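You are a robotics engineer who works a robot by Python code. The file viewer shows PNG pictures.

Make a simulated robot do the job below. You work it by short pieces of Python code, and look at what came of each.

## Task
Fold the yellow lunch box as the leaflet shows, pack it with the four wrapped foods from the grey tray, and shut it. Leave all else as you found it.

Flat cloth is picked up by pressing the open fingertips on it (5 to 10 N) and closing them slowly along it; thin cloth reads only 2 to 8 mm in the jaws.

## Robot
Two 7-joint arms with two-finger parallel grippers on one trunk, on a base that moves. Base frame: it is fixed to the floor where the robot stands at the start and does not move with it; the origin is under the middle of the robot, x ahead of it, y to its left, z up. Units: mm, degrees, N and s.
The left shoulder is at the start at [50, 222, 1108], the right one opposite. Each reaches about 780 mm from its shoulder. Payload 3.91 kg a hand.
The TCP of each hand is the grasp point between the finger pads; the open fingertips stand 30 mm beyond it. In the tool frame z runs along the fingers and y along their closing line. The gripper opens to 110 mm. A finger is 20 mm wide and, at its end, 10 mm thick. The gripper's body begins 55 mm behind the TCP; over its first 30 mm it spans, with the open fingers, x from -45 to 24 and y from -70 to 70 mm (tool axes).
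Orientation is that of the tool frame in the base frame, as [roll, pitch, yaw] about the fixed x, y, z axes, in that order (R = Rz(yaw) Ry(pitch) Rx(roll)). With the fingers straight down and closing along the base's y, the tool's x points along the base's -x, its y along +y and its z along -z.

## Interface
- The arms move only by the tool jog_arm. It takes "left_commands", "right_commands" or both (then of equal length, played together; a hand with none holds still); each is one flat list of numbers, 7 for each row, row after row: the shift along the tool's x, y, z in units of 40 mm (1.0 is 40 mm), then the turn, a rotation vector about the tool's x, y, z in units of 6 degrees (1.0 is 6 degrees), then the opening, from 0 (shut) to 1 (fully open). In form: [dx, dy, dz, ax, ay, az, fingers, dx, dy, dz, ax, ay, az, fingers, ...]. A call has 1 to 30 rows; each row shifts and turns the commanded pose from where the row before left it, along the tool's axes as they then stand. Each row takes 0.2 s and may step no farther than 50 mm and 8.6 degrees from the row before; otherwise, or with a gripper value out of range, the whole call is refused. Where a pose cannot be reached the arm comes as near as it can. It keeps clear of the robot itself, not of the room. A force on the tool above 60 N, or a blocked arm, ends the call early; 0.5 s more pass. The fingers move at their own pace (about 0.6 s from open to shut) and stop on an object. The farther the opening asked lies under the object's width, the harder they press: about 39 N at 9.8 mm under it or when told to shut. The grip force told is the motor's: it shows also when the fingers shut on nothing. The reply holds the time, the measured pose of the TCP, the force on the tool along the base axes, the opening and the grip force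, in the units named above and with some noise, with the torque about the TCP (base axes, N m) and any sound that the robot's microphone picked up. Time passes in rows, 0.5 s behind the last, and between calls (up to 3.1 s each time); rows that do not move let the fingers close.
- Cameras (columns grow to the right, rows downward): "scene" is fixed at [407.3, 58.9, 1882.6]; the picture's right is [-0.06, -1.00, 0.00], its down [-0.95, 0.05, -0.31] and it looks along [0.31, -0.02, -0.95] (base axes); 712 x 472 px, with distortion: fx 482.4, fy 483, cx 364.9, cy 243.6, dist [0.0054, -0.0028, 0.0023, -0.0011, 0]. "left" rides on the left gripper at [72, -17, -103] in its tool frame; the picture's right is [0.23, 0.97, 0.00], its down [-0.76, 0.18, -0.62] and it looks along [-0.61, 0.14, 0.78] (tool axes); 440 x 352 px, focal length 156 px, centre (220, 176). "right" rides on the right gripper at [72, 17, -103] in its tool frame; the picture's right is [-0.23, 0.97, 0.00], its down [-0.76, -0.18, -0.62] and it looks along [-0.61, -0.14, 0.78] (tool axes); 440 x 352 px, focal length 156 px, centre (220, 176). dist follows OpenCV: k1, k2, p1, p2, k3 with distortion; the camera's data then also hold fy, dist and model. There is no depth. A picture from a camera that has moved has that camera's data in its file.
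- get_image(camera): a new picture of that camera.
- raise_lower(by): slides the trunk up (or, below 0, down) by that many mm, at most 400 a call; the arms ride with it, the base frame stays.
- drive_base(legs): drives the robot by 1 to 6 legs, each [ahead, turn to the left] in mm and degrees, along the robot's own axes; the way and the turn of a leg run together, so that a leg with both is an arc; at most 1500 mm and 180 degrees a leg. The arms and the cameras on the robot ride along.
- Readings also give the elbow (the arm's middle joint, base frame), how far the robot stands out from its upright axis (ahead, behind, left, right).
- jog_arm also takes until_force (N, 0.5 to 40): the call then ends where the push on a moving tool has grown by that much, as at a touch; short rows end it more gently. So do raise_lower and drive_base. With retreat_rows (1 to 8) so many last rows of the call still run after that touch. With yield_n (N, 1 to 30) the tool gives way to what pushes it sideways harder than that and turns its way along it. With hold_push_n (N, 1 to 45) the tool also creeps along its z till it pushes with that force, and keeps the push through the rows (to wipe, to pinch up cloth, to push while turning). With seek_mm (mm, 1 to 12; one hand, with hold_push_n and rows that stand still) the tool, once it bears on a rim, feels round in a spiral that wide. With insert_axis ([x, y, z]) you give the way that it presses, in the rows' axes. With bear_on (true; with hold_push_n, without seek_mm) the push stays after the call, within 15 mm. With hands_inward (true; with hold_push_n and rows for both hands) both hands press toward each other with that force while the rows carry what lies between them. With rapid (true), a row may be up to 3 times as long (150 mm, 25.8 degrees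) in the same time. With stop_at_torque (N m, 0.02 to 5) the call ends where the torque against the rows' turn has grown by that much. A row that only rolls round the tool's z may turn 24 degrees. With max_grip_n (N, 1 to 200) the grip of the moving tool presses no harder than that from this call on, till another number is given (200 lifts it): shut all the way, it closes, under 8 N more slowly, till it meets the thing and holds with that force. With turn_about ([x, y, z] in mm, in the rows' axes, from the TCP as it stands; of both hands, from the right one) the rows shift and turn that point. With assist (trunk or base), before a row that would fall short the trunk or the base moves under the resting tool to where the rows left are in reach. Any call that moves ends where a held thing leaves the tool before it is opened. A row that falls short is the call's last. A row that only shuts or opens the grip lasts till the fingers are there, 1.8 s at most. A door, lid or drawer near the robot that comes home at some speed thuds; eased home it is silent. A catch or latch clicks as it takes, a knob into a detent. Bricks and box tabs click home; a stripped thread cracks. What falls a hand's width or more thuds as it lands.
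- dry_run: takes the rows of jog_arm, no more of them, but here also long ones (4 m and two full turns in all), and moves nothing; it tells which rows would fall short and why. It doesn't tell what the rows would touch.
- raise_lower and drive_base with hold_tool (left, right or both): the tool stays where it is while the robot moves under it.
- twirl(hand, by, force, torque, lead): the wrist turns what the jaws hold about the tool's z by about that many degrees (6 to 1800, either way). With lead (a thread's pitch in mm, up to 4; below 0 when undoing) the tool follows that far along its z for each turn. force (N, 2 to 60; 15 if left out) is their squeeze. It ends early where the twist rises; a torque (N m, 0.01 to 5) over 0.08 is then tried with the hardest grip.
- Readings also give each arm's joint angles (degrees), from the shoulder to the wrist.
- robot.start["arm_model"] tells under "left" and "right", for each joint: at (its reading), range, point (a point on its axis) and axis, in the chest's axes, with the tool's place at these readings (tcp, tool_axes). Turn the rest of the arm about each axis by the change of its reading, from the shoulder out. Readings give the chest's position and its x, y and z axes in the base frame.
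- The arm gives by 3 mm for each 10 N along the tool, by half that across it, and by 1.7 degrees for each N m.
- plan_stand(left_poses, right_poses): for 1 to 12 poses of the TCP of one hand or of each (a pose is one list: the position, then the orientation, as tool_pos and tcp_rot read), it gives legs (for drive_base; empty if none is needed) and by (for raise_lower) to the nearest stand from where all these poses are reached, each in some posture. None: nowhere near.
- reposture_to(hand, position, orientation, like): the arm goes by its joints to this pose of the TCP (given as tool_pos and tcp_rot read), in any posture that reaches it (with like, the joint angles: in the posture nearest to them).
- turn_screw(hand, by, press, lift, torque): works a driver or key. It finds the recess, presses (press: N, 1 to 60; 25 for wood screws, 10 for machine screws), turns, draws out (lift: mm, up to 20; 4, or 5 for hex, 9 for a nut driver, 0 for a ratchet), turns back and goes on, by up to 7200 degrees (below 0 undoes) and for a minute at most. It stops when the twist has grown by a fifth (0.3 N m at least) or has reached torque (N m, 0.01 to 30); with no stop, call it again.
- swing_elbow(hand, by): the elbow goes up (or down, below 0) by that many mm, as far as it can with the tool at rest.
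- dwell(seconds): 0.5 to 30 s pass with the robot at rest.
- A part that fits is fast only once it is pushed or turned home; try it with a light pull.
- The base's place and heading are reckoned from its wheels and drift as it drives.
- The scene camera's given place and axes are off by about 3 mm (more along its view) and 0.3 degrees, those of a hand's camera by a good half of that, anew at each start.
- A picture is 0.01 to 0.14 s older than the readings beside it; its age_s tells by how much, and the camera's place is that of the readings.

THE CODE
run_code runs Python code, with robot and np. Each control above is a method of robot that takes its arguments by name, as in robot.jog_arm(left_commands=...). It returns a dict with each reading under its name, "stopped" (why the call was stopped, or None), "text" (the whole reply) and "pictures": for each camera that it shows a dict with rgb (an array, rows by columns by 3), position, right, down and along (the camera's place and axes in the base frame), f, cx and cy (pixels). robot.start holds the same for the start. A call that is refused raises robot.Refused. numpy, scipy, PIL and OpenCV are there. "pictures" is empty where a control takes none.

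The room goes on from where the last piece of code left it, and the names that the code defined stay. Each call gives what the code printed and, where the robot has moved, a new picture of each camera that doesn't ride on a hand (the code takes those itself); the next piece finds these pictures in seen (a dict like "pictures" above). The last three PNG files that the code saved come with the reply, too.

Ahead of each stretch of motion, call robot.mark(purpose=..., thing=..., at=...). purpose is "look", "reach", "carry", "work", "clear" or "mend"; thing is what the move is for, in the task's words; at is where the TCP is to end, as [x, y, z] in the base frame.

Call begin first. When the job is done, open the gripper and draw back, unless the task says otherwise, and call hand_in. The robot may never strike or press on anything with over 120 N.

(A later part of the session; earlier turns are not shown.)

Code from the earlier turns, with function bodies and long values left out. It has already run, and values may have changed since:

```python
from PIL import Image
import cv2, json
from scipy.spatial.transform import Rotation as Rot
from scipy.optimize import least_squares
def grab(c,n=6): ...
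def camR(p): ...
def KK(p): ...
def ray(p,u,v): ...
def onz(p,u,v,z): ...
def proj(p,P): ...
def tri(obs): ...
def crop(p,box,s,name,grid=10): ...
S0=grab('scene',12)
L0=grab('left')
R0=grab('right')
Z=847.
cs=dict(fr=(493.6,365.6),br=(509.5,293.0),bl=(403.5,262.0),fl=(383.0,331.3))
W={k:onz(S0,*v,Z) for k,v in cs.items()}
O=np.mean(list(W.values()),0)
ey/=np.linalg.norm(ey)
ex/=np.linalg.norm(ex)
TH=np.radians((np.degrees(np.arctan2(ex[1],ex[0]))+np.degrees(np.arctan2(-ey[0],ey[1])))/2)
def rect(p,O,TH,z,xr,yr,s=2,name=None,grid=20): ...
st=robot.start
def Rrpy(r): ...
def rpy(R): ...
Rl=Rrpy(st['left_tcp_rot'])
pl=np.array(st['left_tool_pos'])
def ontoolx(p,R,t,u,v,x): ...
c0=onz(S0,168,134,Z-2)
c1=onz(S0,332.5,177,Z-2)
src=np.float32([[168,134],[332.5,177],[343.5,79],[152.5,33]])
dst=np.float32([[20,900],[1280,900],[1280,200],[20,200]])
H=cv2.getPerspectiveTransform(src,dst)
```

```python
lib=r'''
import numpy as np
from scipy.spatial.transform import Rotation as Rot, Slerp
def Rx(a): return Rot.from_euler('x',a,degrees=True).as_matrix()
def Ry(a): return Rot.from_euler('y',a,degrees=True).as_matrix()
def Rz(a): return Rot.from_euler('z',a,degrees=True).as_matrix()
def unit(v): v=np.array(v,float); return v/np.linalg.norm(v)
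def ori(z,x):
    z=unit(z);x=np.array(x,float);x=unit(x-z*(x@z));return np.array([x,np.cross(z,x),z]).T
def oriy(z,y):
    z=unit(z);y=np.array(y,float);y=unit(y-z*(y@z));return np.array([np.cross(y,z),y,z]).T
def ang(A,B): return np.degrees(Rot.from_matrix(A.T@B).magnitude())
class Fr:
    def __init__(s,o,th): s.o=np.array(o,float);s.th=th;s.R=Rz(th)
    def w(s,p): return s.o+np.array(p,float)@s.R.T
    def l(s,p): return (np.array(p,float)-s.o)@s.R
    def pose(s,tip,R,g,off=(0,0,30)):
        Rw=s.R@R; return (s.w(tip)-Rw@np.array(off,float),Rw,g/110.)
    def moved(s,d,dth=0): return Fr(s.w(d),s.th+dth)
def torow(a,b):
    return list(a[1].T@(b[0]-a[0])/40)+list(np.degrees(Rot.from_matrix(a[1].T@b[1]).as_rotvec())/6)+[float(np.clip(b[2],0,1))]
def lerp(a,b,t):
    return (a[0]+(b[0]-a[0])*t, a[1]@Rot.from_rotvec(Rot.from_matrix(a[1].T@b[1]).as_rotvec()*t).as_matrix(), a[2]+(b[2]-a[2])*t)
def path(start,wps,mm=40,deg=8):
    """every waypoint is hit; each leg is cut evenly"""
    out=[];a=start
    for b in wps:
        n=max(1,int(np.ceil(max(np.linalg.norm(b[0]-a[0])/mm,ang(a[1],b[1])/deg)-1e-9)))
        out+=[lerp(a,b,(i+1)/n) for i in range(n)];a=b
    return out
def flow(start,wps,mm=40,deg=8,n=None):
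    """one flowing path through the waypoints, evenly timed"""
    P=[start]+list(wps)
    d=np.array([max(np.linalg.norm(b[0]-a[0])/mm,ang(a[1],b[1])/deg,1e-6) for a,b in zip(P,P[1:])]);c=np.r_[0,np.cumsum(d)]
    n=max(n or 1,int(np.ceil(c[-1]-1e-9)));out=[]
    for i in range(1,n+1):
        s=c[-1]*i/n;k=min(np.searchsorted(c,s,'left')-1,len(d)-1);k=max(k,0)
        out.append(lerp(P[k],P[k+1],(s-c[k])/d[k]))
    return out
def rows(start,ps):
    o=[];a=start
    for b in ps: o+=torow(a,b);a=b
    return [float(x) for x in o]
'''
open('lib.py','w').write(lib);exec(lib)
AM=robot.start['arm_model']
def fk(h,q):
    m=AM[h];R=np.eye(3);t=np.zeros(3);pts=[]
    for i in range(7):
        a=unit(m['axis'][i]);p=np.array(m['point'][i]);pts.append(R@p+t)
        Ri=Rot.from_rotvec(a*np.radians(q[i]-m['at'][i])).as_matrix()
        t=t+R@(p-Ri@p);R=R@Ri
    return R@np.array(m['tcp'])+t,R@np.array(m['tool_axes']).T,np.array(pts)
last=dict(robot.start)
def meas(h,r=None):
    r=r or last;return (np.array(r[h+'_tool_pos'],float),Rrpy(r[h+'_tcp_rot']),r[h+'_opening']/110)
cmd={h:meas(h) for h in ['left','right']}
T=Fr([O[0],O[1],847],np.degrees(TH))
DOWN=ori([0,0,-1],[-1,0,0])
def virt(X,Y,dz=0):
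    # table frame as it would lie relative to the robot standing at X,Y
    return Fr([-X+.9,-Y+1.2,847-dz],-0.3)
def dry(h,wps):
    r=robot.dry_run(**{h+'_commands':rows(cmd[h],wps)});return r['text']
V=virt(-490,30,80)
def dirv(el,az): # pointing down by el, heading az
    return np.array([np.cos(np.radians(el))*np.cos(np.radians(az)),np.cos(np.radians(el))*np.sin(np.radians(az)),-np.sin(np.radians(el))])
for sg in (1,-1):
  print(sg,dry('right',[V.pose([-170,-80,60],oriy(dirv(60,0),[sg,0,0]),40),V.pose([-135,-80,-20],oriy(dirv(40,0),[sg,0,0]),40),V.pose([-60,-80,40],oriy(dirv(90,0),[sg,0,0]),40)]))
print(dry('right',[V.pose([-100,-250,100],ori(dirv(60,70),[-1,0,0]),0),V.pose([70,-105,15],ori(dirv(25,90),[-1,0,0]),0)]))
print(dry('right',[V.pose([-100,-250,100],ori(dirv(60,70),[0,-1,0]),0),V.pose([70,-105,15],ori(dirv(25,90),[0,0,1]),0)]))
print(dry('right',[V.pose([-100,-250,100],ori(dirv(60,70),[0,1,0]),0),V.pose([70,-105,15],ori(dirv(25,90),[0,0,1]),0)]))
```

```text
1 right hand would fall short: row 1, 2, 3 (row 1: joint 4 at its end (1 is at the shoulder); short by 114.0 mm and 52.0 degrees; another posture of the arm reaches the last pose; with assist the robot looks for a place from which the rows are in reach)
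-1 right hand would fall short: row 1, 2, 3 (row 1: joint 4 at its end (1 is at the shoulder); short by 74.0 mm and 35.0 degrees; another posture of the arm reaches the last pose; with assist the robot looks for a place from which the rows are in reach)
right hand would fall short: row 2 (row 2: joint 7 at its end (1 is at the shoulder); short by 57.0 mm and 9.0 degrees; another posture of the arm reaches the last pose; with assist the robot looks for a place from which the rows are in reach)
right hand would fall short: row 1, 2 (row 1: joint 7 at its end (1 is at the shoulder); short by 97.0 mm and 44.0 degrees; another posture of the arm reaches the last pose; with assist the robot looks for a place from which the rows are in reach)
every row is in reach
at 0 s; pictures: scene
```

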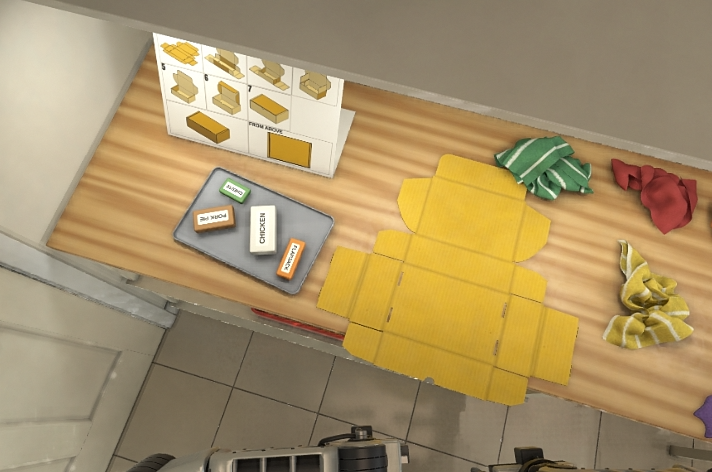

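```python
def jac(h,q):
    m=AM[h];R=np.eye(3);t=np.zeros(3);pts=[];ax=[]
    for i in range(7):
        a=unit(m['axis'][i]);p=np.array(m['point'][i]);pts.append(R@p+t);ax.append(R@a)
        Ri=cv2.Rodrigues(a*np.radians(q[i]-m['at'][i]))[0]
        t=t+R@(p-Ri@p);R=R@Ri
    P=R@np.array(m['tcp'])+t;RR=R@np.array(m['tool_axes']).T
    J=np.array([np.r_[np.cross(a,P-p)/200,a] for a,p in zip(ax,pts)]).T
    return P,RR,J,np.array(pts)
def ik(h,q,P,R,it=25,ns=0.03):
    q=np.array(q,float);rg=np.array(AM[h]['range']);mid=rg.mean(1);hw=(rg[:,1]-rg[:,0])/2
    for k in range(it):
        p,r,J,pts=jac(h,q);e=np.r_[(P-p)/200,Rot.from_matrix(R@r.T).as_rotvec()]
        Ji=J.T@np.linalg.inv(J@J.T+1e-3*np.eye(6))
        g=-((q-mid)/hw)**5*ns*(k<it-5)*3
        dq=Ji@e+(np.eye(7)-Ji@J)@g
        dq*=min(1,.2/max(np.abs(dq).max(),1e-9))
        q=np.clip(q+np.degrees(dq),rg[:,0],rg[:,1])
    p,r,J,pts=jac(h,q)
    return q,np.linalg.norm(P-p),ang(r,R),pts
def simulate(h,wps,chest=None,q=None,start=None,verbose=True):
    C=np.array(last['chest position']) if chest is None else np.array(chest)
    Rc=np.array(last['chest axes']).T if chest is None else np.eye(3)
    if chest is None: Rc=Rz(last['robot x, y, heading'][2])
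    q=np.array(last[h+'_joint angles'] if q is None else q);a=start or cmd[h]
    for i,b in enumerate(wps):
        we=0
        for c in path(a,[b],60,15):
            q,e1,e2,pts=ik(h,q,Rc.T@(c[0]-C),Rc.T@c[1],12);we=max(we,e1)
        if verbose: print(h,i,q.round().astype(int),'err %.0f %.0f worst %.0f'%(e1,e2,we),'elb',pts[3].round(),'wr',pts[5].round())
        a=b
    return q
for X in (-490,-560):
  V=virt(X,30,80);print('stand',X)
  simulate('right',[V.pose([-170,-80,60],oriy(dirv(60,0),[-1,0,0]),40),V.pose([-135,-80,-20],oriy(dirv(40,0),[-1,0,0]),40),V.pose([-60,-80,40],oriy(dirv(90,0),[-1,0,0]),40)])
  simulate('right',[V.pose([-170,-80,60],ori(dirv(60,50),[0,1,0]),40),V.pose([-135,-80,-20],ori(dirv(35,50),[0,0,1]),40),V.pose([-60,-80,40],ori(dirv(50,70),[0,0,1]),40),V.pose([70,-105,15],ori(dirv(25,90),[0,0,1]),0)])
```

```text
stand -490
right 0 [  99   27 -124  144 -137   83 -144] err 2 0 worst 7 elb [ 320. -345.   31.] wr [ 212. -107.  -92.]
right 1 [  88    8 -147  130 -164   93 -119] err 2 2 worst 2 elb [ 346. -251.  -26.] wr [ 188. -103. -217.]
right 2 [ 104   26 -124  100  -81   61 -172] err 0 29 worst 0 elb [ 320. -336.   56.] wr [ 431. -107.  -82.]
right 0 [  65   61  -89  143 -132   62   -7] err 0 0 worst 0 elb [ 195. -474.  -68.] wr [ 251. -191.  -91.]
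right 1 [  11   62  -58  126 -161   23   25] err 0 0 worst 0 elb [  90. -477. -151.] wr [ 240. -245. -235.]
right 2 [ 56  57 -75 112 -98  46 -22] err 0 0 worst 0 elb [ 201. -461.  -95.] wr [ 383. -240. -133.]
right 3 [  57   25  -60   33  -51   79 -104] err 0 0 worst 0 elb [ 288. -334. -141.] wr [ 561. -332. -234.]
stand -560
right 0 [ 100   32 -121  132 -133   74 -158] err 0 0 worst 0 elb [ 309. -366.   33.] wr [ 281. -107.  -91.]
right 1 [  89   17 -142  121 -164   80 -132] err 11 3 worst 11 elb [ 338. -298.  -19.] wr [ 257. -107. -220.]
right 2 [  97   22 -118   81  -78   66 -172] err 1 43 worst 1 elb [ 332. -316.   27.] wr [ 500. -108.  -82.]
right 0 [  69   57  -87  129 -122   59  -17] err 0 0 worst 0 elb [ 219. -460.  -64.] wr [ 321. -191.  -91.]
right 1 [  29   57  -67  114 -143   21   15] err 0 0 worst 0 elb [ 141. -463. -151.] wr [ 310. -245. -235.]
right 2 [ 66  49 -82  95 -86  46 -33] err 0 0 worst 0 elb [ 244. -433.  -85.] wr [ 453. -240. -133.]
right 3 [  64   18  -62   19  -51   79 -106] err 35 5 worst 35 elb [ 313. -296. -119.] wr [ 584. -320. -215.]
at 0 s; pictures: none, as the robot has not moved
```

```python
from matplotlib.path import Path as MPath
def H4(R=np.eye(3),t=(0,0,0)):
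    M=np.eye(4);M[:3,:3]=R;M[:3,3]=t;return M
def hinge(p,ax,a):
    R=Rot.from_rotvec(unit(ax)*np.radians(a)).as_matrix();p=np.array(p,float);return H4(R,p-R@p)
POLY={'base':[(-79,-123),(79,-123),(79,123),(-79,123)],
'front':[(-79,-119.5),(-152,-119.5),(-152,119.5),(-79,119.5)],
'back':[(79,-119.5),(151,-119.5),(151,119.5),(79,119.5)],
'lid':[(151,-111),(306,-111),(306,111),(151,111)],
'tuck':[(306,-107),(358,-107),(369,-101),(373,-90),(373,90),(369,101),(358,107),(306,107)]}
for s,n in ((1,'l'),(-1,'r')):
    POLY['ef'+n]=[(-82,s*119.5),(-82,s*194),(-133,s*194),(-146,s*170),(-149,s*119.5)]
    POLY['eb'+n]=[(82,s*119.5),(82,s*194),(133,s*194),(146,s*170),(149,s*119.5)]
    POLY['w'+n]=[(153,s*111),(162,s*134),(185,s*156),(220,s*175),(277,s*175),(300,s*111)]
    POLY['s'+n]=[(-80,s*123),(80,s*123),(80,s*196),(-80,s*196)]
    POLY['r'+n]=[(-76,s*196),(76,s*196),(76,s*203),(-76,s*203)]
    POLY['i'+n]=[(-76,s*203),(76,s*203),(72.5,s*273),(-72.5,s*273)]
def samp(poly,d=4):
    P=np.array(poly,float);lo=P.min(0);hi=P.max(0)
    g=np.array(np.meshgrid(np.arange(lo[0],hi[0],d),np.arange(lo[1],hi[1],d))).reshape(2,-1).T
    g=g[MPath(P).contains_points(g)];e=[]
    for a,b in zip(P,np.roll(P,-1,0)):
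        n=int(np.linalg.norm(b-a)/2)+1;e+=[a+(b-a)*i/n for i in range(n)]
    g=np.vstack([g,e]);return np.c_[g,np.full(len(g),-1.)]
SAMP={k:samp(v) for k,v in POLY.items()}
def panels(A):
    g=lambda k:A.get(k,0.);M={'base':hinge([g('edge'),0,-2],[0,-1,0],g('tip'))};z=-1
    M['front']=M['base']@hinge([-79,0,z],[0,1,0],g('front'))
    M['back']=M['base']@hinge([79,0,z],[0,-1,0],g('back'))
    M['lid']=M['back']@hinge([151,0,z],[0,-1,0],g('lid'))
    M['tuck']=M['lid']@hinge([306,0,z],[0,-1,0],g('tuck'))
    for s,n in ((1,'l'),(-1,'r')):
        M['ef'+n]=M['front']@hinge([0,s*119.5,z],[s,0,0],g('ef'+n))
        M['eb'+n]=M['back']@hinge([0,s*119.5,z],[s,0,0],g('eb'+n))
        M['w'+n]=M['lid']@hinge([0,s*111,z],[s,0,0],g('w'+n))
        M['s'+n]=M['base']@hinge([0,s*123,z],[s,0,0],g('s'+n))
        M['r'+n]=M['s'+n]@hinge([0,s*196,z],[s,0,0],g('r'+n))
        M['i'+n]=M['r'+n]@hinge([0,s*203,z],[s,0,0],g('i'+n))
    return M
def xf(M,P): P=np.array(P,float);return P@M[:3,:3].T+M[:3,3]
def gboxes(h,g):
    cy=-17 if h=='left' else 17;o=g/2
    return {'fa':((-10,o,2),(10,o+10,30)),'fb':((-10,-o-10,2),(10,-o,30)),
      'fa2':((-10,o,-55),(10,o+14,2)),'fb2':((-10,-o-14,-55),(10,-o,2)),
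      'body':((-45,-70,-85),(24,70,-55)),'body2':((-48,-72,-135),(40,72,-85)),
      'cam':((40,cy-25,-135),(97,cy+25,-88)),'wrist':((-45,-45,-235),(45,45,-135))}
def sdbox(P,b):
    lo,hi=np.array(b[0]),np.array(b[1]);q=np.abs(P-(lo+hi)/2)-(hi-lo)/2
    return np.linalg.norm(np.maximum(q,0),axis=1)+np.minimum(q.max(1),0)
def bpts(b,d=8):
    ax=[np.linspace(l,u,int((u-l)/d)+2) for l,u in zip(*b)];G=np.array(np.meshgrid(*ax)).reshape(3,-1).T
    return G[np.abs(sdbox(G,b))<1e-6]
def clear(h,pose,F,A,edge=None,other=None,thr=12,skip=()):
    t=F.l(pose[0]);R=F.R.T@pose[1];G=gboxes(h,pose[2]*110);M=panels(A);out=[]
    for k in SAMP:
        if k in skip: continue
        P=(xf(M[k],SAMP[k])-t)@R
        if np.linalg.norm(P-[0,0,-100],axis=1).min()>200: continue
        for n,b in G.items():
            d=sdbox(P,b).min()-1
            if d<thr: out.append((round(d,1),n,k))
    for n,b in G.items():
        P=bpts(b)@R.T+t
        if edge is not None:
            d=sdbox(P,((edge,-2000,-42),(1000,2000,-2))).min()
            if d<thr: out.append((round(d,1),n,'table'))
        if other is not None:
            Q=(F.w(P)-other[0])@other[1]
            for n2,b2 in gboxes('left' if h=='right' else 'right',other[2]*110).items():
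                d=sdbox(Q,b2).min()
                if d<thr+15: out.append((round(d,1),n,'other_'+n2))
    return sorted((float(a),b,c) for a,b,c in out)
def overlay(p,F,A,img=None,col=(255,0,0),s=1,org=(0,0),keys=None):
    img=p['rgb'].copy() if img is None else img;M=panels(A);Rc=camR(p)
    for k,poly in POLY.items():
        if keys and k not in keys: continue
        P=np.c_[np.array(poly,float),np.zeros(len(poly))];W=F.w(xf(M[k],P))
        for a,b in zip(W,np.roll(W,-1,0)):
            if min((a-p['position'])@Rc[2],(b-p['position'])@Rc[2])<15: continue
            uv=((proj(p,[a,b])-org+.5)*s).clip(-5000,5000).astype(int);cv2.line(img,tuple(map(int,uv[0])),tuple(map(int,uv[1])),col,1,cv2.LINE_AA)
    return img
def show(p,F,A,box,s,name,keys=None,grid=10):
    a=crop(p,box,s,None,grid);overlay(p,F,A,a,s=s,org=np.array(box[:2]),keys=keys);Image.fromarray(a).save(name)
show(S0,T,{},(300,140,600,420),4,'s.png')
V=virt(-530,20,70);Bv=V.moved([-80,0,0])
simulate('left',[V.pose([-50,20,0],DOWN,80),Bv.pose([-50,20,0],DOWN,80),Bv.pose([-48,20,-9],Ry(-20)@DOWN,80),Bv.pose([10,20,0],Ry(-15)@DOWN,80)])
q=simulate('right',[Bv.pose([0,-260,130],ori(dirv(60,70),[0,1,0]),0),Bv.pose([125,-205,28],ori(dirv(17,85),[0,0,1]),0),Bv.pose([125,-118,28],ori(dirv(17,85),[0,0,1]),0),Bv.pose([70,-118,60],ori(dirv(17,90),[0,0,1]),0),
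  Bv.pose([-170,-100,0],ori(dirv(40,25),[0,0,1]),0),Bv.pose([-130,-70,-25],ori(dirv(40,25),[0,0,1]),0),Bv.pose([-60,-70,50],ori(dirv(40,25),[0,0,1]),0)])
print(clear('right',Bv.pose([125,-118,28],ori(dirv(17,85),[0,0,1]),0),Bv,dict(tip=20,edge=-25),-25))
print(clear('right',Bv.pose([-130,-70,-35],ori(dirv(40,25),[0,0,1]),0),Bv,dict(back=90),-25))
```

```text
Traceback (most recent call last):
  File "code8", line 1, in <module>
    from matplotlib.path import Path as MPath
ModuleNotFoundError: No module named 'matplotlib'
at 0 s; pictures: none, as the robot has not moved
```

```python
def H4(R=np.eye(3),t=(0,0,0)):
    M=np.eye(4);M[:3,:3]=R;M[:3,3]=t;return M
def hinge(p,ax,a):
    R=Rot.from_rotvec(unit(ax)*np.radians(a)).as_matrix();p=np.array(p,float);return H4(R,p-R@p)
POLY={'base':[(-79,-123),(79,-123),(79,123),(-79,123)],
'front':[(-79,-119.5),(-152,-119.5),(-152,119.5),(-79,119.5)],
'back':[(79,-119.5),(151,-119.5),(151,119.5),(79,119.5)],
'lid':[(151,-111),(306,-111),(306,111),(151,111)],
'tuck':[(306,-107),(358,-107),(369,-101),(373,-90),(373,90),(369,101),(358,107),(306,107)]}
for s,n in ((1,'l'),(-1,'r')):
    POLY['ef'+n]=[(-82,s*119.5),(-82,s*194),(-133,s*194),(-146,s*170),(-149,s*119.5)]
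    POLY['eb'+n]=[(82,s*119.5),(82,s*194),(133,s*194),(146,s*170),(149,s*119.5)]
    POLY['w'+n]=[(153,s*111),(162,s*134),(185,s*156),(220,s*175),(277,s*175),(300,s*111)]
    POLY['s'+n]=[(-80,s*123),(80,s*123),(80,s*196),(-80,s*196)]
    POLY['r'+n]=[(-76,s*196),(76,s*196),(76,s*203),(-76,s*203)]
    POLY['i'+n]=[(-76,s*203),(76,s*203),(72.5,s*273),(-72.5,s*273)]
def samp(poly,d=4):
    P=np.array(poly,float);lo=P.min(0);hi=P.max(0)
    g=np.array(np.meshgrid(np.arange(lo[0],hi[0],d),np.arange(lo[1],hi[1],d))).reshape(2,-1).T
    g=g[[cv2.pointPolygonTest(P.astype(np.float32),(float(a),float(b)),False)>=0 for a,b in g]];e=[]
    for a,b in zip(P,np.roll(P,-1,0)):
        n=int(np.linalg.norm(b-a)/2)+1;e+=[a+(b-a)*i/n for i in range(n)]
    g=np.vstack([g,e]);return np.c_[g,np.full(len(g),-1.)]
SAMP={k:samp(v) for k,v in POLY.items()}
def panels(A):
    g=lambda k:A.get(k,0.);M={'base':hinge([g('edge'),0,-2],[0,-1,0],g('tip'))};z=-1
    M['front']=M['base']@hinge([-79,0,z],[0,1,0],g('front'))
    M['back']=M['base']@hinge([79,0,z],[0,-1,0],g('back'))
    M['lid']=M['back']@hinge([151,0,z],[0,-1,0],g('lid'))
    M['tuck']=M['lid']@hinge([306,0,z],[0,-1,0],g('tuck'))
    for s,n in ((1,'l'),(-1,'r')):
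        M['ef'+n]=M['front']@hinge([0,s*119.5,z],[s,0,0],g('ef'+n))
        M['eb'+n]=M['back']@hinge([0,s*119.5,z],[s,0,0],g('eb'+n))
        M['w'+n]=M['lid']@hinge([0,s*111,z],[s,0,0],g('w'+n))
        M['s'+n]=M['base']@hinge([0,s*123,z],[s,0,0],g('s'+n))
        M['r'+n]=M['s'+n]@hinge([0,s*196,z],[s,0,0],g('r'+n))
        M['i'+n]=M['r'+n]@hinge([0,s*203,z],[s,0,0],g('i'+n))
    return M
def xf(M,P): P=np.array(P,float);return P@M[:3,:3].T+M[:3,3]
def gboxes(h,g):
    cy=-17 if h=='left' else 17;o=g/2
    return {'fa':((-10,o,2),(10,o+10,30)),'fb':((-10,-o-10,2),(10,-o,30)),
      'fa2':((-10,o,-55),(10,o+14,2)),'fb2':((-10,-o-14,-55),(10,-o,2)),
      'body':((-45,-70,-85),(24,70,-55)),'body2':((-48,-72,-135),(40,72,-85)),
      'cam':((40,cy-25,-135),(97,cy+25,-88)),'wrist':((-45,-45,-235),(45,45,-135))}
def sdbox(P,b):
    lo,hi=np.array(b[0]),np.array(b[1]);q=np.abs(P-(lo+hi)/2)-(hi-lo)/2
    return np.linalg.norm(np.maximum(q,0),axis=1)+np.minimum(q.max(1),0)
def bpts(b,d=8):
    ax=[np.linspace(l,u,int((u-l)/d)+2) for l,u in zip(*b)];G=np.array(np.meshgrid(*ax)).reshape(3,-1).T
    return G[np.abs(sdbox(G,b))<1e-6]
def clear(h,pose,F,A,edge=None,other=None,thr=12,skip=()):
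    t=F.l(pose[0]);R=F.R.T@pose[1];G=gboxes(h,pose[2]*110);M=panels(A);out=[]
    for k in SAMP:
        if k in skip: continue
        P=(xf(M[k],SAMP[k])-t)@R
        if np.linalg.norm(P-[0,0,-100],axis=1).min()>200: continue
        for n,b in G.items():
            d=sdbox(P,b).min()-1
            if d<thr: out.append((round(d,1),n,k))
    for n,b in G.items():
        P=bpts(b)@R.T+t
        if edge is not None:
            d=sdbox(P,((edge,-2000,-42),(1000,2000,-2))).min()
            if d<thr: out.append((round(d,1),n,'table'))
        if other is not None:
            Q=(F.w(P)-other[0])@other[1]
            for n2,b2 in gboxes('left' if h=='right' else 'right',other[2]*110).items():
                d=sdbox(Q,b2).min()
                if d<thr+15: out.append((round(d,1),n,'other_'+n2))
    return sorted((float(a),b,c) for a,b,c in out)
def overlay(p,F,A,img=None,col=(255,0,0),s=1,org=(0,0),keys=None):
    img=p['rgb'].copy() if img is None else img;M=panels(A);Rc=camR(p)
    for k,poly in POLY.items():
        if keys and k not in keys: continue
        P=np.c_[np.array(poly,float),np.zeros(len(poly))];W=F.w(xf(M[k],P))
        for a,b in zip(W,np.roll(W,-1,0)):
            if min((a-p['position'])@Rc[2],(b-p['position'])@Rc[2])<15: continue
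            uv=((proj(p,[a,b])-org+.5)*s).clip(-5000,5000).astype(int);cv2.line(img,tuple(map(int,uv[0])),tuple(map(int,uv[1])),col,1,cv2.LINE_AA)
    return img
def show(p,F,A,box,s,name,keys=None,grid=10):
    a=crop(p,box,s,None,grid);overlay(p,F,A,a,s=s,org=np.array(box[:2]),keys=keys)
    if name: Image.fromarray(a).save(name)
    return a
show(S0,T,{},(300,140,600,420),4,'s.png')
V=virt(-530,20,70);Bv=V.moved([-80,0,0])
simulate('left',[V.pose([-50,20,0],DOWN,80),Bv.pose([-50,20,0],DOWN,80),Bv.pose([-48,20,-9],Ry(-20)@DOWN,80),Bv.pose([10,20,0],Ry(-15)@DOWN,80)])
q=simulate('right',[Bv.pose([0,-260,130],ori(dirv(60,70),[0,1,0]),0),Bv.pose([125,-205,28],ori(dirv(17,85),[0,0,1]),0),Bv.pose([125,-118,28],ori(dirv(17,85),[0,0,1]),0),Bv.pose([70,-118,60],ori(dirv(17,90),[0,0,1]),0),
  Bv.pose([-170,-100,0],ori(dirv(40,25),[0,0,1]),0),Bv.pose([-130,-70,-25],ori(dirv(40,25),[0,0,1]),0),Bv.pose([-60,-70,50],ori(dirv(40,25),[0,0,1]),0)])
print(clear('right',Bv.pose([125,-118,28],ori(dirv(17,85),[0,0,1]),0),Bv,dict(tip=20,edge=-25),-25))
print(clear('right',Bv.pose([-130,-70,-35],ori(dirv(40,25),[0,0,1]),0),Bv,dict(back=90),-25))
```

```text
left 0 [ 81   9 -99  72  84 -78  65] err 0 0 worst 0 elb [343. 249. -49.] wr [ 481.    3. -112.]
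left 1 [ 80  15 -99  94  79 -79  81] err 0 0 worst 0 elb [338. 279. -54.] wr [ 401.    3. -112.]
left 2 [  79   15 -105  108   54  -79  100] err 0 0 worst 0 elb [336. 282. -60.] wr [ 328.    3. -134.]
left 3 [ 79  14 -99  93  64 -76  84] err 0 0 worst 0 elb [337. 277. -58.] wr [ 404.    3. -119.]
right 0 [ 81  74 -82 103 -72  68 -68] err 0 0 worst 0 elb [ 152. -502.  -13.] wr [ 414. -380.  -11.]
right 1 [  64   23  -71    6  -31   95 -116] err 10 1 worst 10 elb [ 305. -321. -118.] wr [ 548. -427. -233.]
right 2 [  76  -23  -75    2  -36  115 -143] err 360 75 worst 360 elb [310. -88. -58.] wr [ 571.   16. -125.]
right 3 [  85  -23  -82    2  -43  115 -172] err 315 98 worst 343 elb [316. -88. -18.] wr [584.  16. -41.]
right 4 [  32  -23 -110    2  -71  115 -172] err 233 172 worst 275 elb [ 184.  -89. -231.] wr [ 328.   16. -458.]
right 5 [  14  -23 -112    2  -72  115 -172] err 350 174 worst 350 elb [ 108.  -89. -260.] wr [ 177.   15. -521.]
right 6 [ -66  -23 -147    2 -133   93 -172] err 866 110 worst 866 elb [-203.  -96.  -94.] wr [-444.   12. -211.]
[(-15.8, 'body', 'ir'), (-14.3, 'body2', 'ir'), (-7.9, 'fb2', 'ebr'), (-7.2, 'fa2', 'ebr'), (-3.2, 'body', 'rr'), (2.6, 'fb', 'ebr'), (3.4, 'body', 'sr'), (4.1, 'body', 'ebr'), (5.7, 'fa', 'ebr'), (8.7, 'fb', 'back'), (10.2, 'wrist', 'ir'), (11.8, 'body', 'table')]
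[(-3.6, 'fa2', 'front'), (-0.4, 'fb2', 'front'), (7.3, 'fa', 'front'), (7.3, 'fb', 'front')]
at 0 s; pictures: s.png
```

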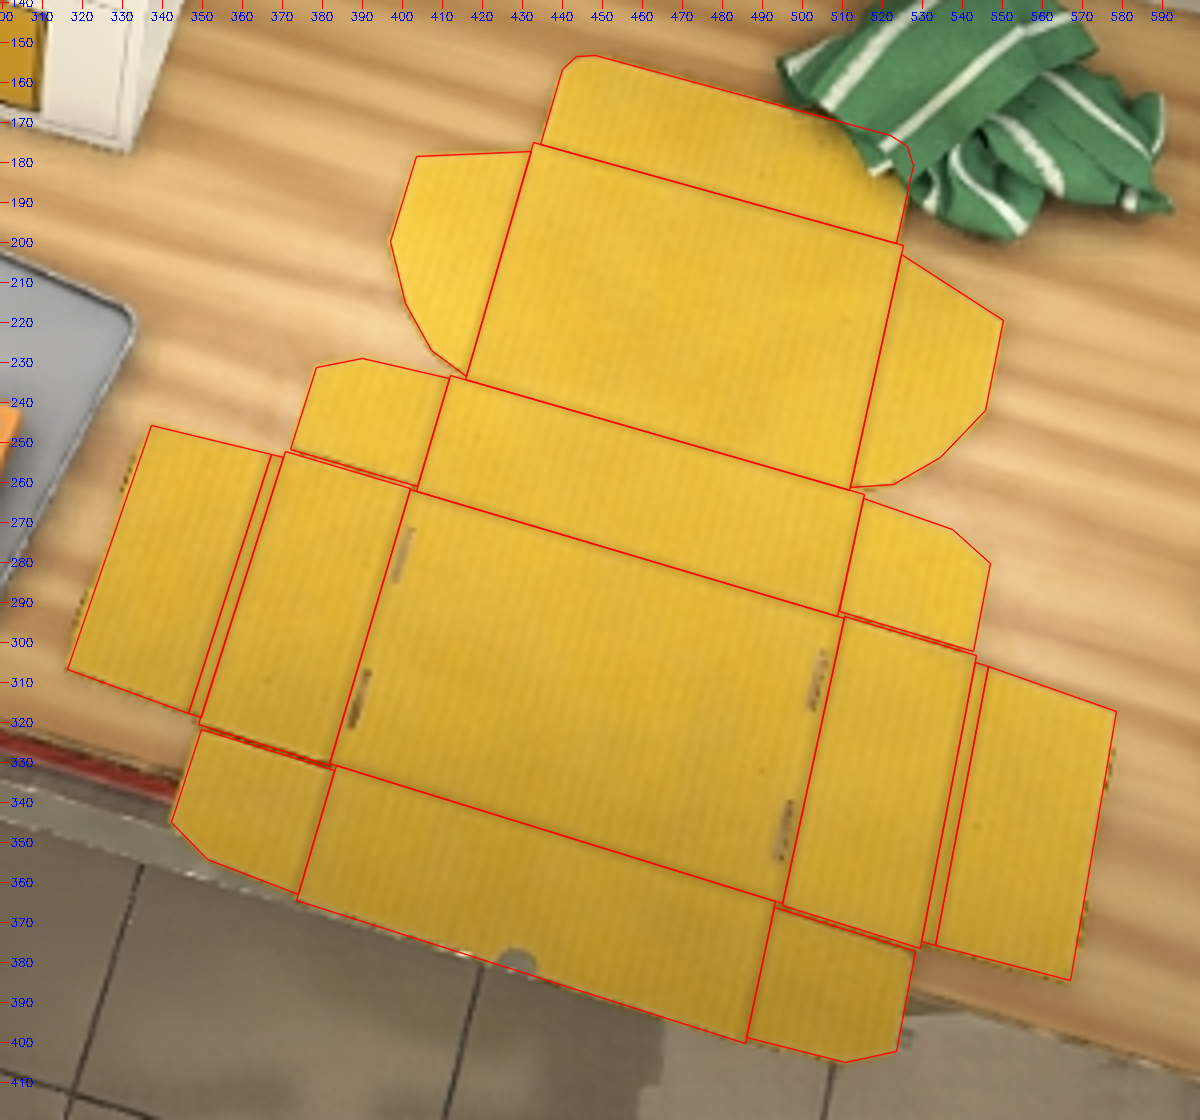

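```python
def ik(h,q,P,R,it=25,ns=0.03):
    q=np.array(q,float);rg=np.array(AM[h]['range']);mid=rg.mean(1);hw=(rg[:,1]-rg[:,0])/2
    for k in range(it):
        p,r,J,pts=jac(h,q);e=np.r_[(P-p)/200,Rot.from_matrix(R@r.T).as_rotvec()]
        u=(q-mid)/hw;w=np.ones(7)
        for rep in range(2):
            Jw=J*w;Ji=w[:,None]*(Jw.T@np.linalg.inv(Jw@Jw.T+(2e-3+.3*e@e)*np.eye(6)))
            n=np.linalg.svd(J)[2][-1];g=-u**5*ns*3*(k<it-4);g[3]=0
            dq=Ji@e+n*(n@g)
            w=np.where((np.abs(u)>.995)&(dq*u>0),.02,w)
        dq*=min(1,.15/max(np.abs(dq).max(),1e-9))
        q=np.clip(q+np.degrees(dq),rg[:,0],rg[:,1]);q[3]=max(q[3],12)
    p,r,J,pts=jac(h,q)
    return q,np.linalg.norm(P-p),ang(r,R),pts
UP=[0,0,1]
for X,Y,dz in ((-480,-60,0),(-480,0,0),(-500,-60,0)):
  V=virt(X,Y,dz);Bv=V.moved([-80,0,0]);print('stand',X,Y,dz)
  simulate('left',[V.pose([-50,0,0],DOWN,80),Bv.pose([-48,0,-9],Ry(-20)@DOWN,80),Bv.pose([10,0,0],Ry(-15)@DOWN,80)])
  wp=[Bv.pose([0,-260,130],ori(dirv(60,70),[0,1,0]),0),Bv.pose([143,-205,28],ori(dirv(17,92),UP),0),Bv.pose([143,-118,28],ori(dirv(17,92),UP),0),Bv.pose([65,-118,55],ori(dirv(15,90),UP),0),
  Bv.pose([-140,-210,60],ori(dirv(15,75),UP),0),Bv.pose([-140,-120,-25],ori(dirv(10,75),UP),0),Bv.pose([-60,-118,55],ori(dirv(10,85),UP),0)]
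  q=simulate('right',wp)
  print(dry('right',wp))
```

```text
stand -480 -60 0
left 0 [ 90  25 -97  98  89 -83  73] err 0 0 worst 0 elb [328. 330.  -5.] wr [431.  63. -42.]
left 1 [  90   27 -104  130   61  -84  106] err 0 0 worst 0 elb [323. 342.  -7.] wr [278.  63. -64.]
left 2 [  90   28 -100  115   71  -81   90] err 0 0 worst 0 elb [321. 346.  -2.] wr [354.  63. -49.]
right 0 [ 93  72 -82 120 -72  72 -45] err 0 0 worst 0 elb [ 160. -499.    9.] wr [ 363. -301.   59.]
right 1 [ 64  38 -73  52 -31  77 -99] err 0 0 worst 0 elb [ 273. -392. -103.] wr [ 551. -352. -169.]
right 2 [ 63  32 -73  58 -34  66 -94] err 0 0 worst 0 elb [ 286. -365. -112.] wr [ 551. -265. -169.]
right 3 [ 57  48 -71  89 -35  51 -86] err 0 0 worst 0 elb [ 232. -432. -109.] wr [ 466. -268. -150.]
right 4 [  28   99  -72  138    4   30 -135] err 0 0 worst 0 elb [  43. -519.   26.] wr [ 206. -352. -145.]
right 5 [  12   69  -67  127   -2   17 -144] err 0 0 worst 0 elb [  83. -494. -119.] wr [ 205. -266. -248.]
right 6 [  49   67  -80  121  -21   29 -104] err 0 0 worst 0 elb [ 153. -489.  -84.] wr [ 322. -271. -168.]
every row is in reach
stand -480 0 0
left 0 [ 90  14 -97  90  90 -83  76] err 0 0 worst 0 elb [343. 275.  -5.] wr [431.   3. -42.]
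left 1 [  92   14 -105  121   65  -84  111] err 0 0 worst 0 elb [343. 276.   3.] wr [278.   3. -64.]
left 2 [  91   16 -101  108   73  -80   94] err 0 0 worst 0 elb [341. 286.   4.] wr [354.   3. -49.]
right 0 [ 92  80 -80 115 -68  75 -57] err 0 0 worst 0 elb [ 123. -511.    6.] wr [ 363. -361.   59.]
right 1 [  66   39  -76   41  -28   87 -104] err 0 0 worst 0 elb [ 273. -396.  -93.] wr [ 551. -412. -169.]
right 2 [ 65  37 -75  54 -30  73 -98] err 0 0 worst 0 elb [ 277. -386. -102.] wr [ 551. -325. -169.]
right 3 [ 58  55 -72  86 -29  58 -93] err 0 0 worst 0 elb [ 212. -454.  -94.] wr [ 466. -328. -150.]
right 4 [  35  105  -80  130    3   44 -135] err 0 0 worst 0 elb [  19. -515.   50.] wr [ 206. -412. -145.]
right 5 [  25   80  -82  124   11   30 -156] err 0 0 worst 0 elb [  83. -512.  -64.] wr [ 205. -326. -248.]
right 6 [  47   76  -77  118  -14   40 -110] err 0 0 worst 0 elb [ 120. -506.  -59.] wr [ 322. -331. -168.]
every row is in reach
stand -500 -60 0
left 0 [ 89  24 -97  93  89 -83  69] err 0 0 worst 0 elb [331. 323.  -6.] wr [451.  63. -42.]
left 1 [  89   28 -103  126   61  -83  102] err 0 0 worst 0 elb [322. 345.  -7.] wr [298.  63. -64.]
left 2 [ 90  28 -99 111  71 -80  86] err 0 0 worst 0 elb [322. 343.  -4.] wr [374.  63. -49.]
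right 0 [ 93  69 -82 115 -72  72 -47] err 0 0 worst 0 elb [ 174. -493.   10.] wr [ 383. -300.   59.]
right 1 [  66   32  -72   41  -32   82 -101] err 0 0 worst 0 elb [ 291. -366. -102.] wr [ 571. -352. -169.]
right 2 [ 65  28 -72  49 -35  70 -95] err 0 0 worst 0 elb [ 299. -343. -110.] wr [ 571. -265. -169.]
right 3 [ 58  45 -70  84 -35  54 -87] err 0 0 worst 0 elb [ 244. -420. -112.] wr [ 486. -268. -150.]
right 4 [  26   96  -67  135    0   29 -129] err 0 0 worst 0 elb [  52. -520.   13.] wr [ 226. -352. -145.]
right 5 [  13   67  -65  125  -10   18 -134] err 0 0 worst 0 elb [  88. -490. -126.] wr [ 225. -266. -248.]
right 6 [ 48  65 -76 117 -24  31 -99] err 0 0 worst 0 elb [ 161. -483.  -94.] wr [ 342. -271. -168.]
every row is in reach
at 0 s; pictures: scene
```

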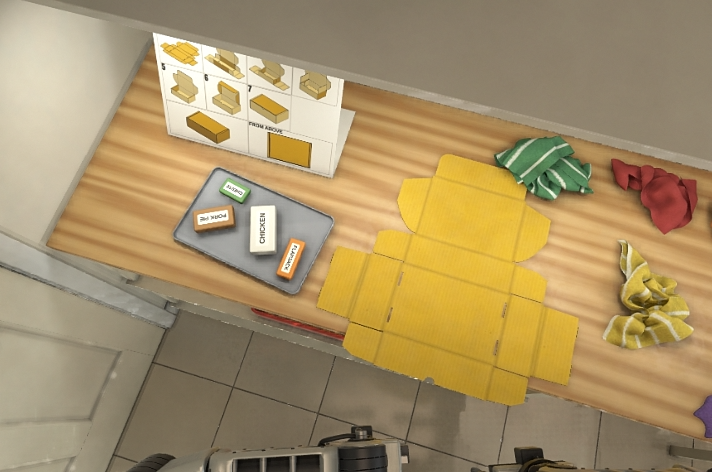

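```python
def drive_fk(s,legs):
    x,y,h=s
    for L,a in legs:
        ar=np.radians(a);c=L if abs(a)<1e-6 else L*np.sin(ar/2)/(ar/2)
        x+=c*np.cos(np.radians(h+a/2));y+=c*np.sin(np.radians(h+a/2));h+=a
    return np.array([x,y,h])
s0=last['robot x, y, heading'];goal=np.r_[T.w([-490,15,0])[:2],T.th]
mk=lambda v:[[25,v[0]],[v[1],0],[30,v[2]]]
sol=least_squares(lambda v:drive_fk(s0,mk(v))-goal,[25,80,-45]).x
legs=[[float(a),float(b)] for a,b in mk(sol)];print(legs,goal)
def brief(r):
    global last
    last=r
    print('t',r['time'],'stopped',r['stopped'])
    for h in ('left','right'):
        p,R,g=meas(h,r);tip=B.l(p+R[:,2]*30)
        print(' ',h,'tip',tip.round(1),'err',(B.R.T@(p-cmd[h][0])).round(1),round(ang(R,cmd[h][1]),1),'F',(B.R.T@np.array(r[h+'_force'])).round(1),'T',(B.R.T@np.array(r[h+'_torque'])).round(2),'open',r[h+'_opening'],r[h+'_gripper_force'],'q',np.round(r[h+'_joint angles']).astype(int))
    known=('time','left_','right_','trunk travel','robot x','stands out','chest')
    for l in r['text'].split('\n'):
        if not l.startswith(known): print('  >>',l)
B=T
robot.mark(purpose='reach',thing='yellow lunch box',at=[float(v) for v in T.w([-154,80,163])])
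r=robot.drive_base(legs=legs);print(r['text']);last=r
cmd={h:meas(h) for h in ['left','right']}
S1=grab('scene');L1=grab('left');R1=grab('right')
Image.fromarray(np.hstack([show(L1,T,{},(0,0,440,352),2,None,grid=50),show(R1,T,{},(0,0,440,352),2,None,grid=50)])).save('hands.png')
```

```text
[[25.0, 32.405409349020246], [84.78551898878914, 0.0], [30.0, -52.43054237059516]] [125.25470657  55.99320575 -20.32513302]
time: 5.0
left_tool_pos: [462.4, -0.8, 1011.8]
left_tcp_rot: [180.0, 0.0, 159.5]
left_force: [0.2, -0.3, -0.2]
left_torque: [0.0, 0.0, 0.01]
left_opening: 109.8
left_gripper_force: 0.1
left_joint angles: [101.4, 29.2, -83.0, 117.4, 104.8, -96.5, 89.6]
left_elbow: [541.5, 273.6, 1162.8]
right_tool_pos: [339.2, -210.4, 1045.5]
right_tcp_rot: [179.9, 0.0, 159.5]
right_force: [-0.3, 0.2, -0.4]
right_torque: [0.0, -0.01, 0.01]
right_opening: 109.9
right_gripper_force: 0.2
right_joint angles: [96.4, 51.1, -66.7, 131.0, -67.5, 108.1, -95.7]
right_elbow: [202.2, -444.8, 1137.1]
trunk travel left (down, up): [-350.0, 132.0]
robot x, y, heading: [124.3, 53.9, -20.3]
stands out: [386.0, 293.0, 409.0, 509.0]
chest position: [124.7, 56.0, 1107.3]
chest axes: [[0.9366, -0.3504, -0.0002], [0.3504, 0.9366, -0.0001], [0.0002, 0.0001, 1.0]]
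at 5 s; pictures: scene, hands.png
```

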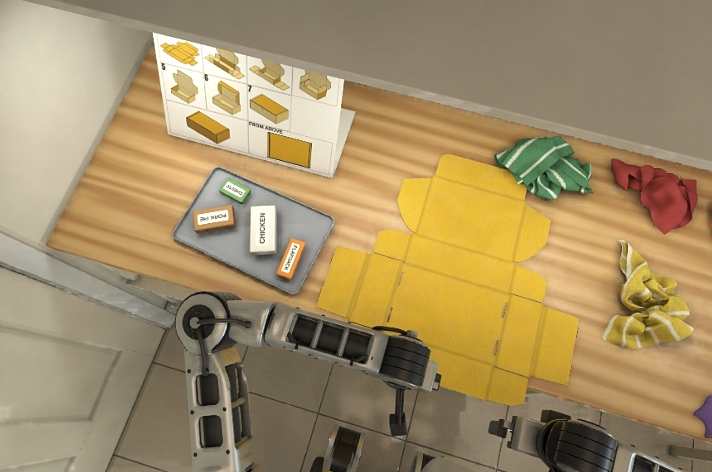

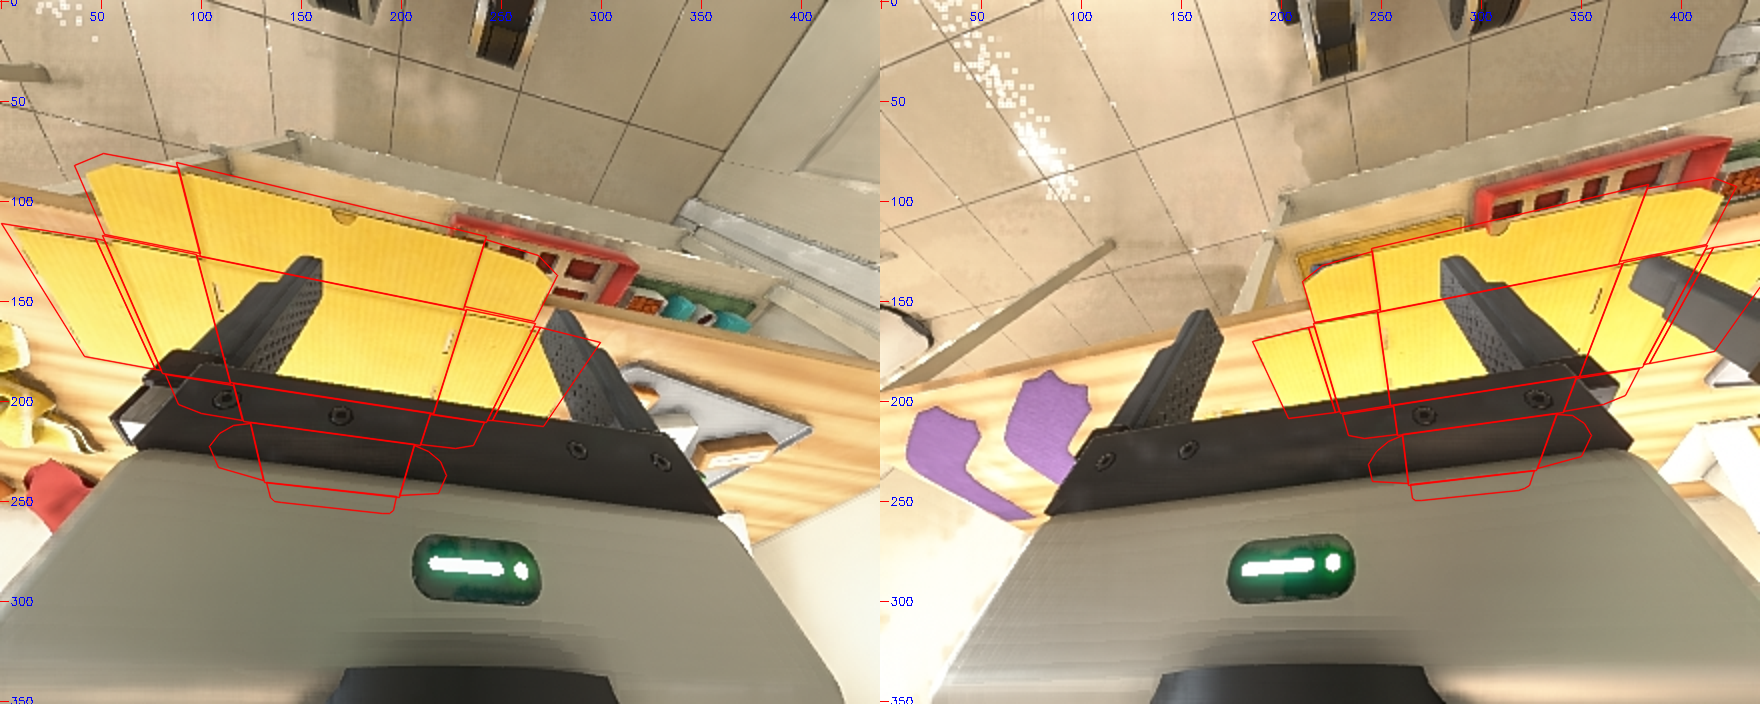

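```python
crop(L1,(0,70,160,200),8,'a.png');crop(L1,(160,90,320,220),8,'b.png');crop(R1,(180,80,440,215),6,'c.png');
```

```text
at 5 s; pictures: a.png, b.png, c.png
```

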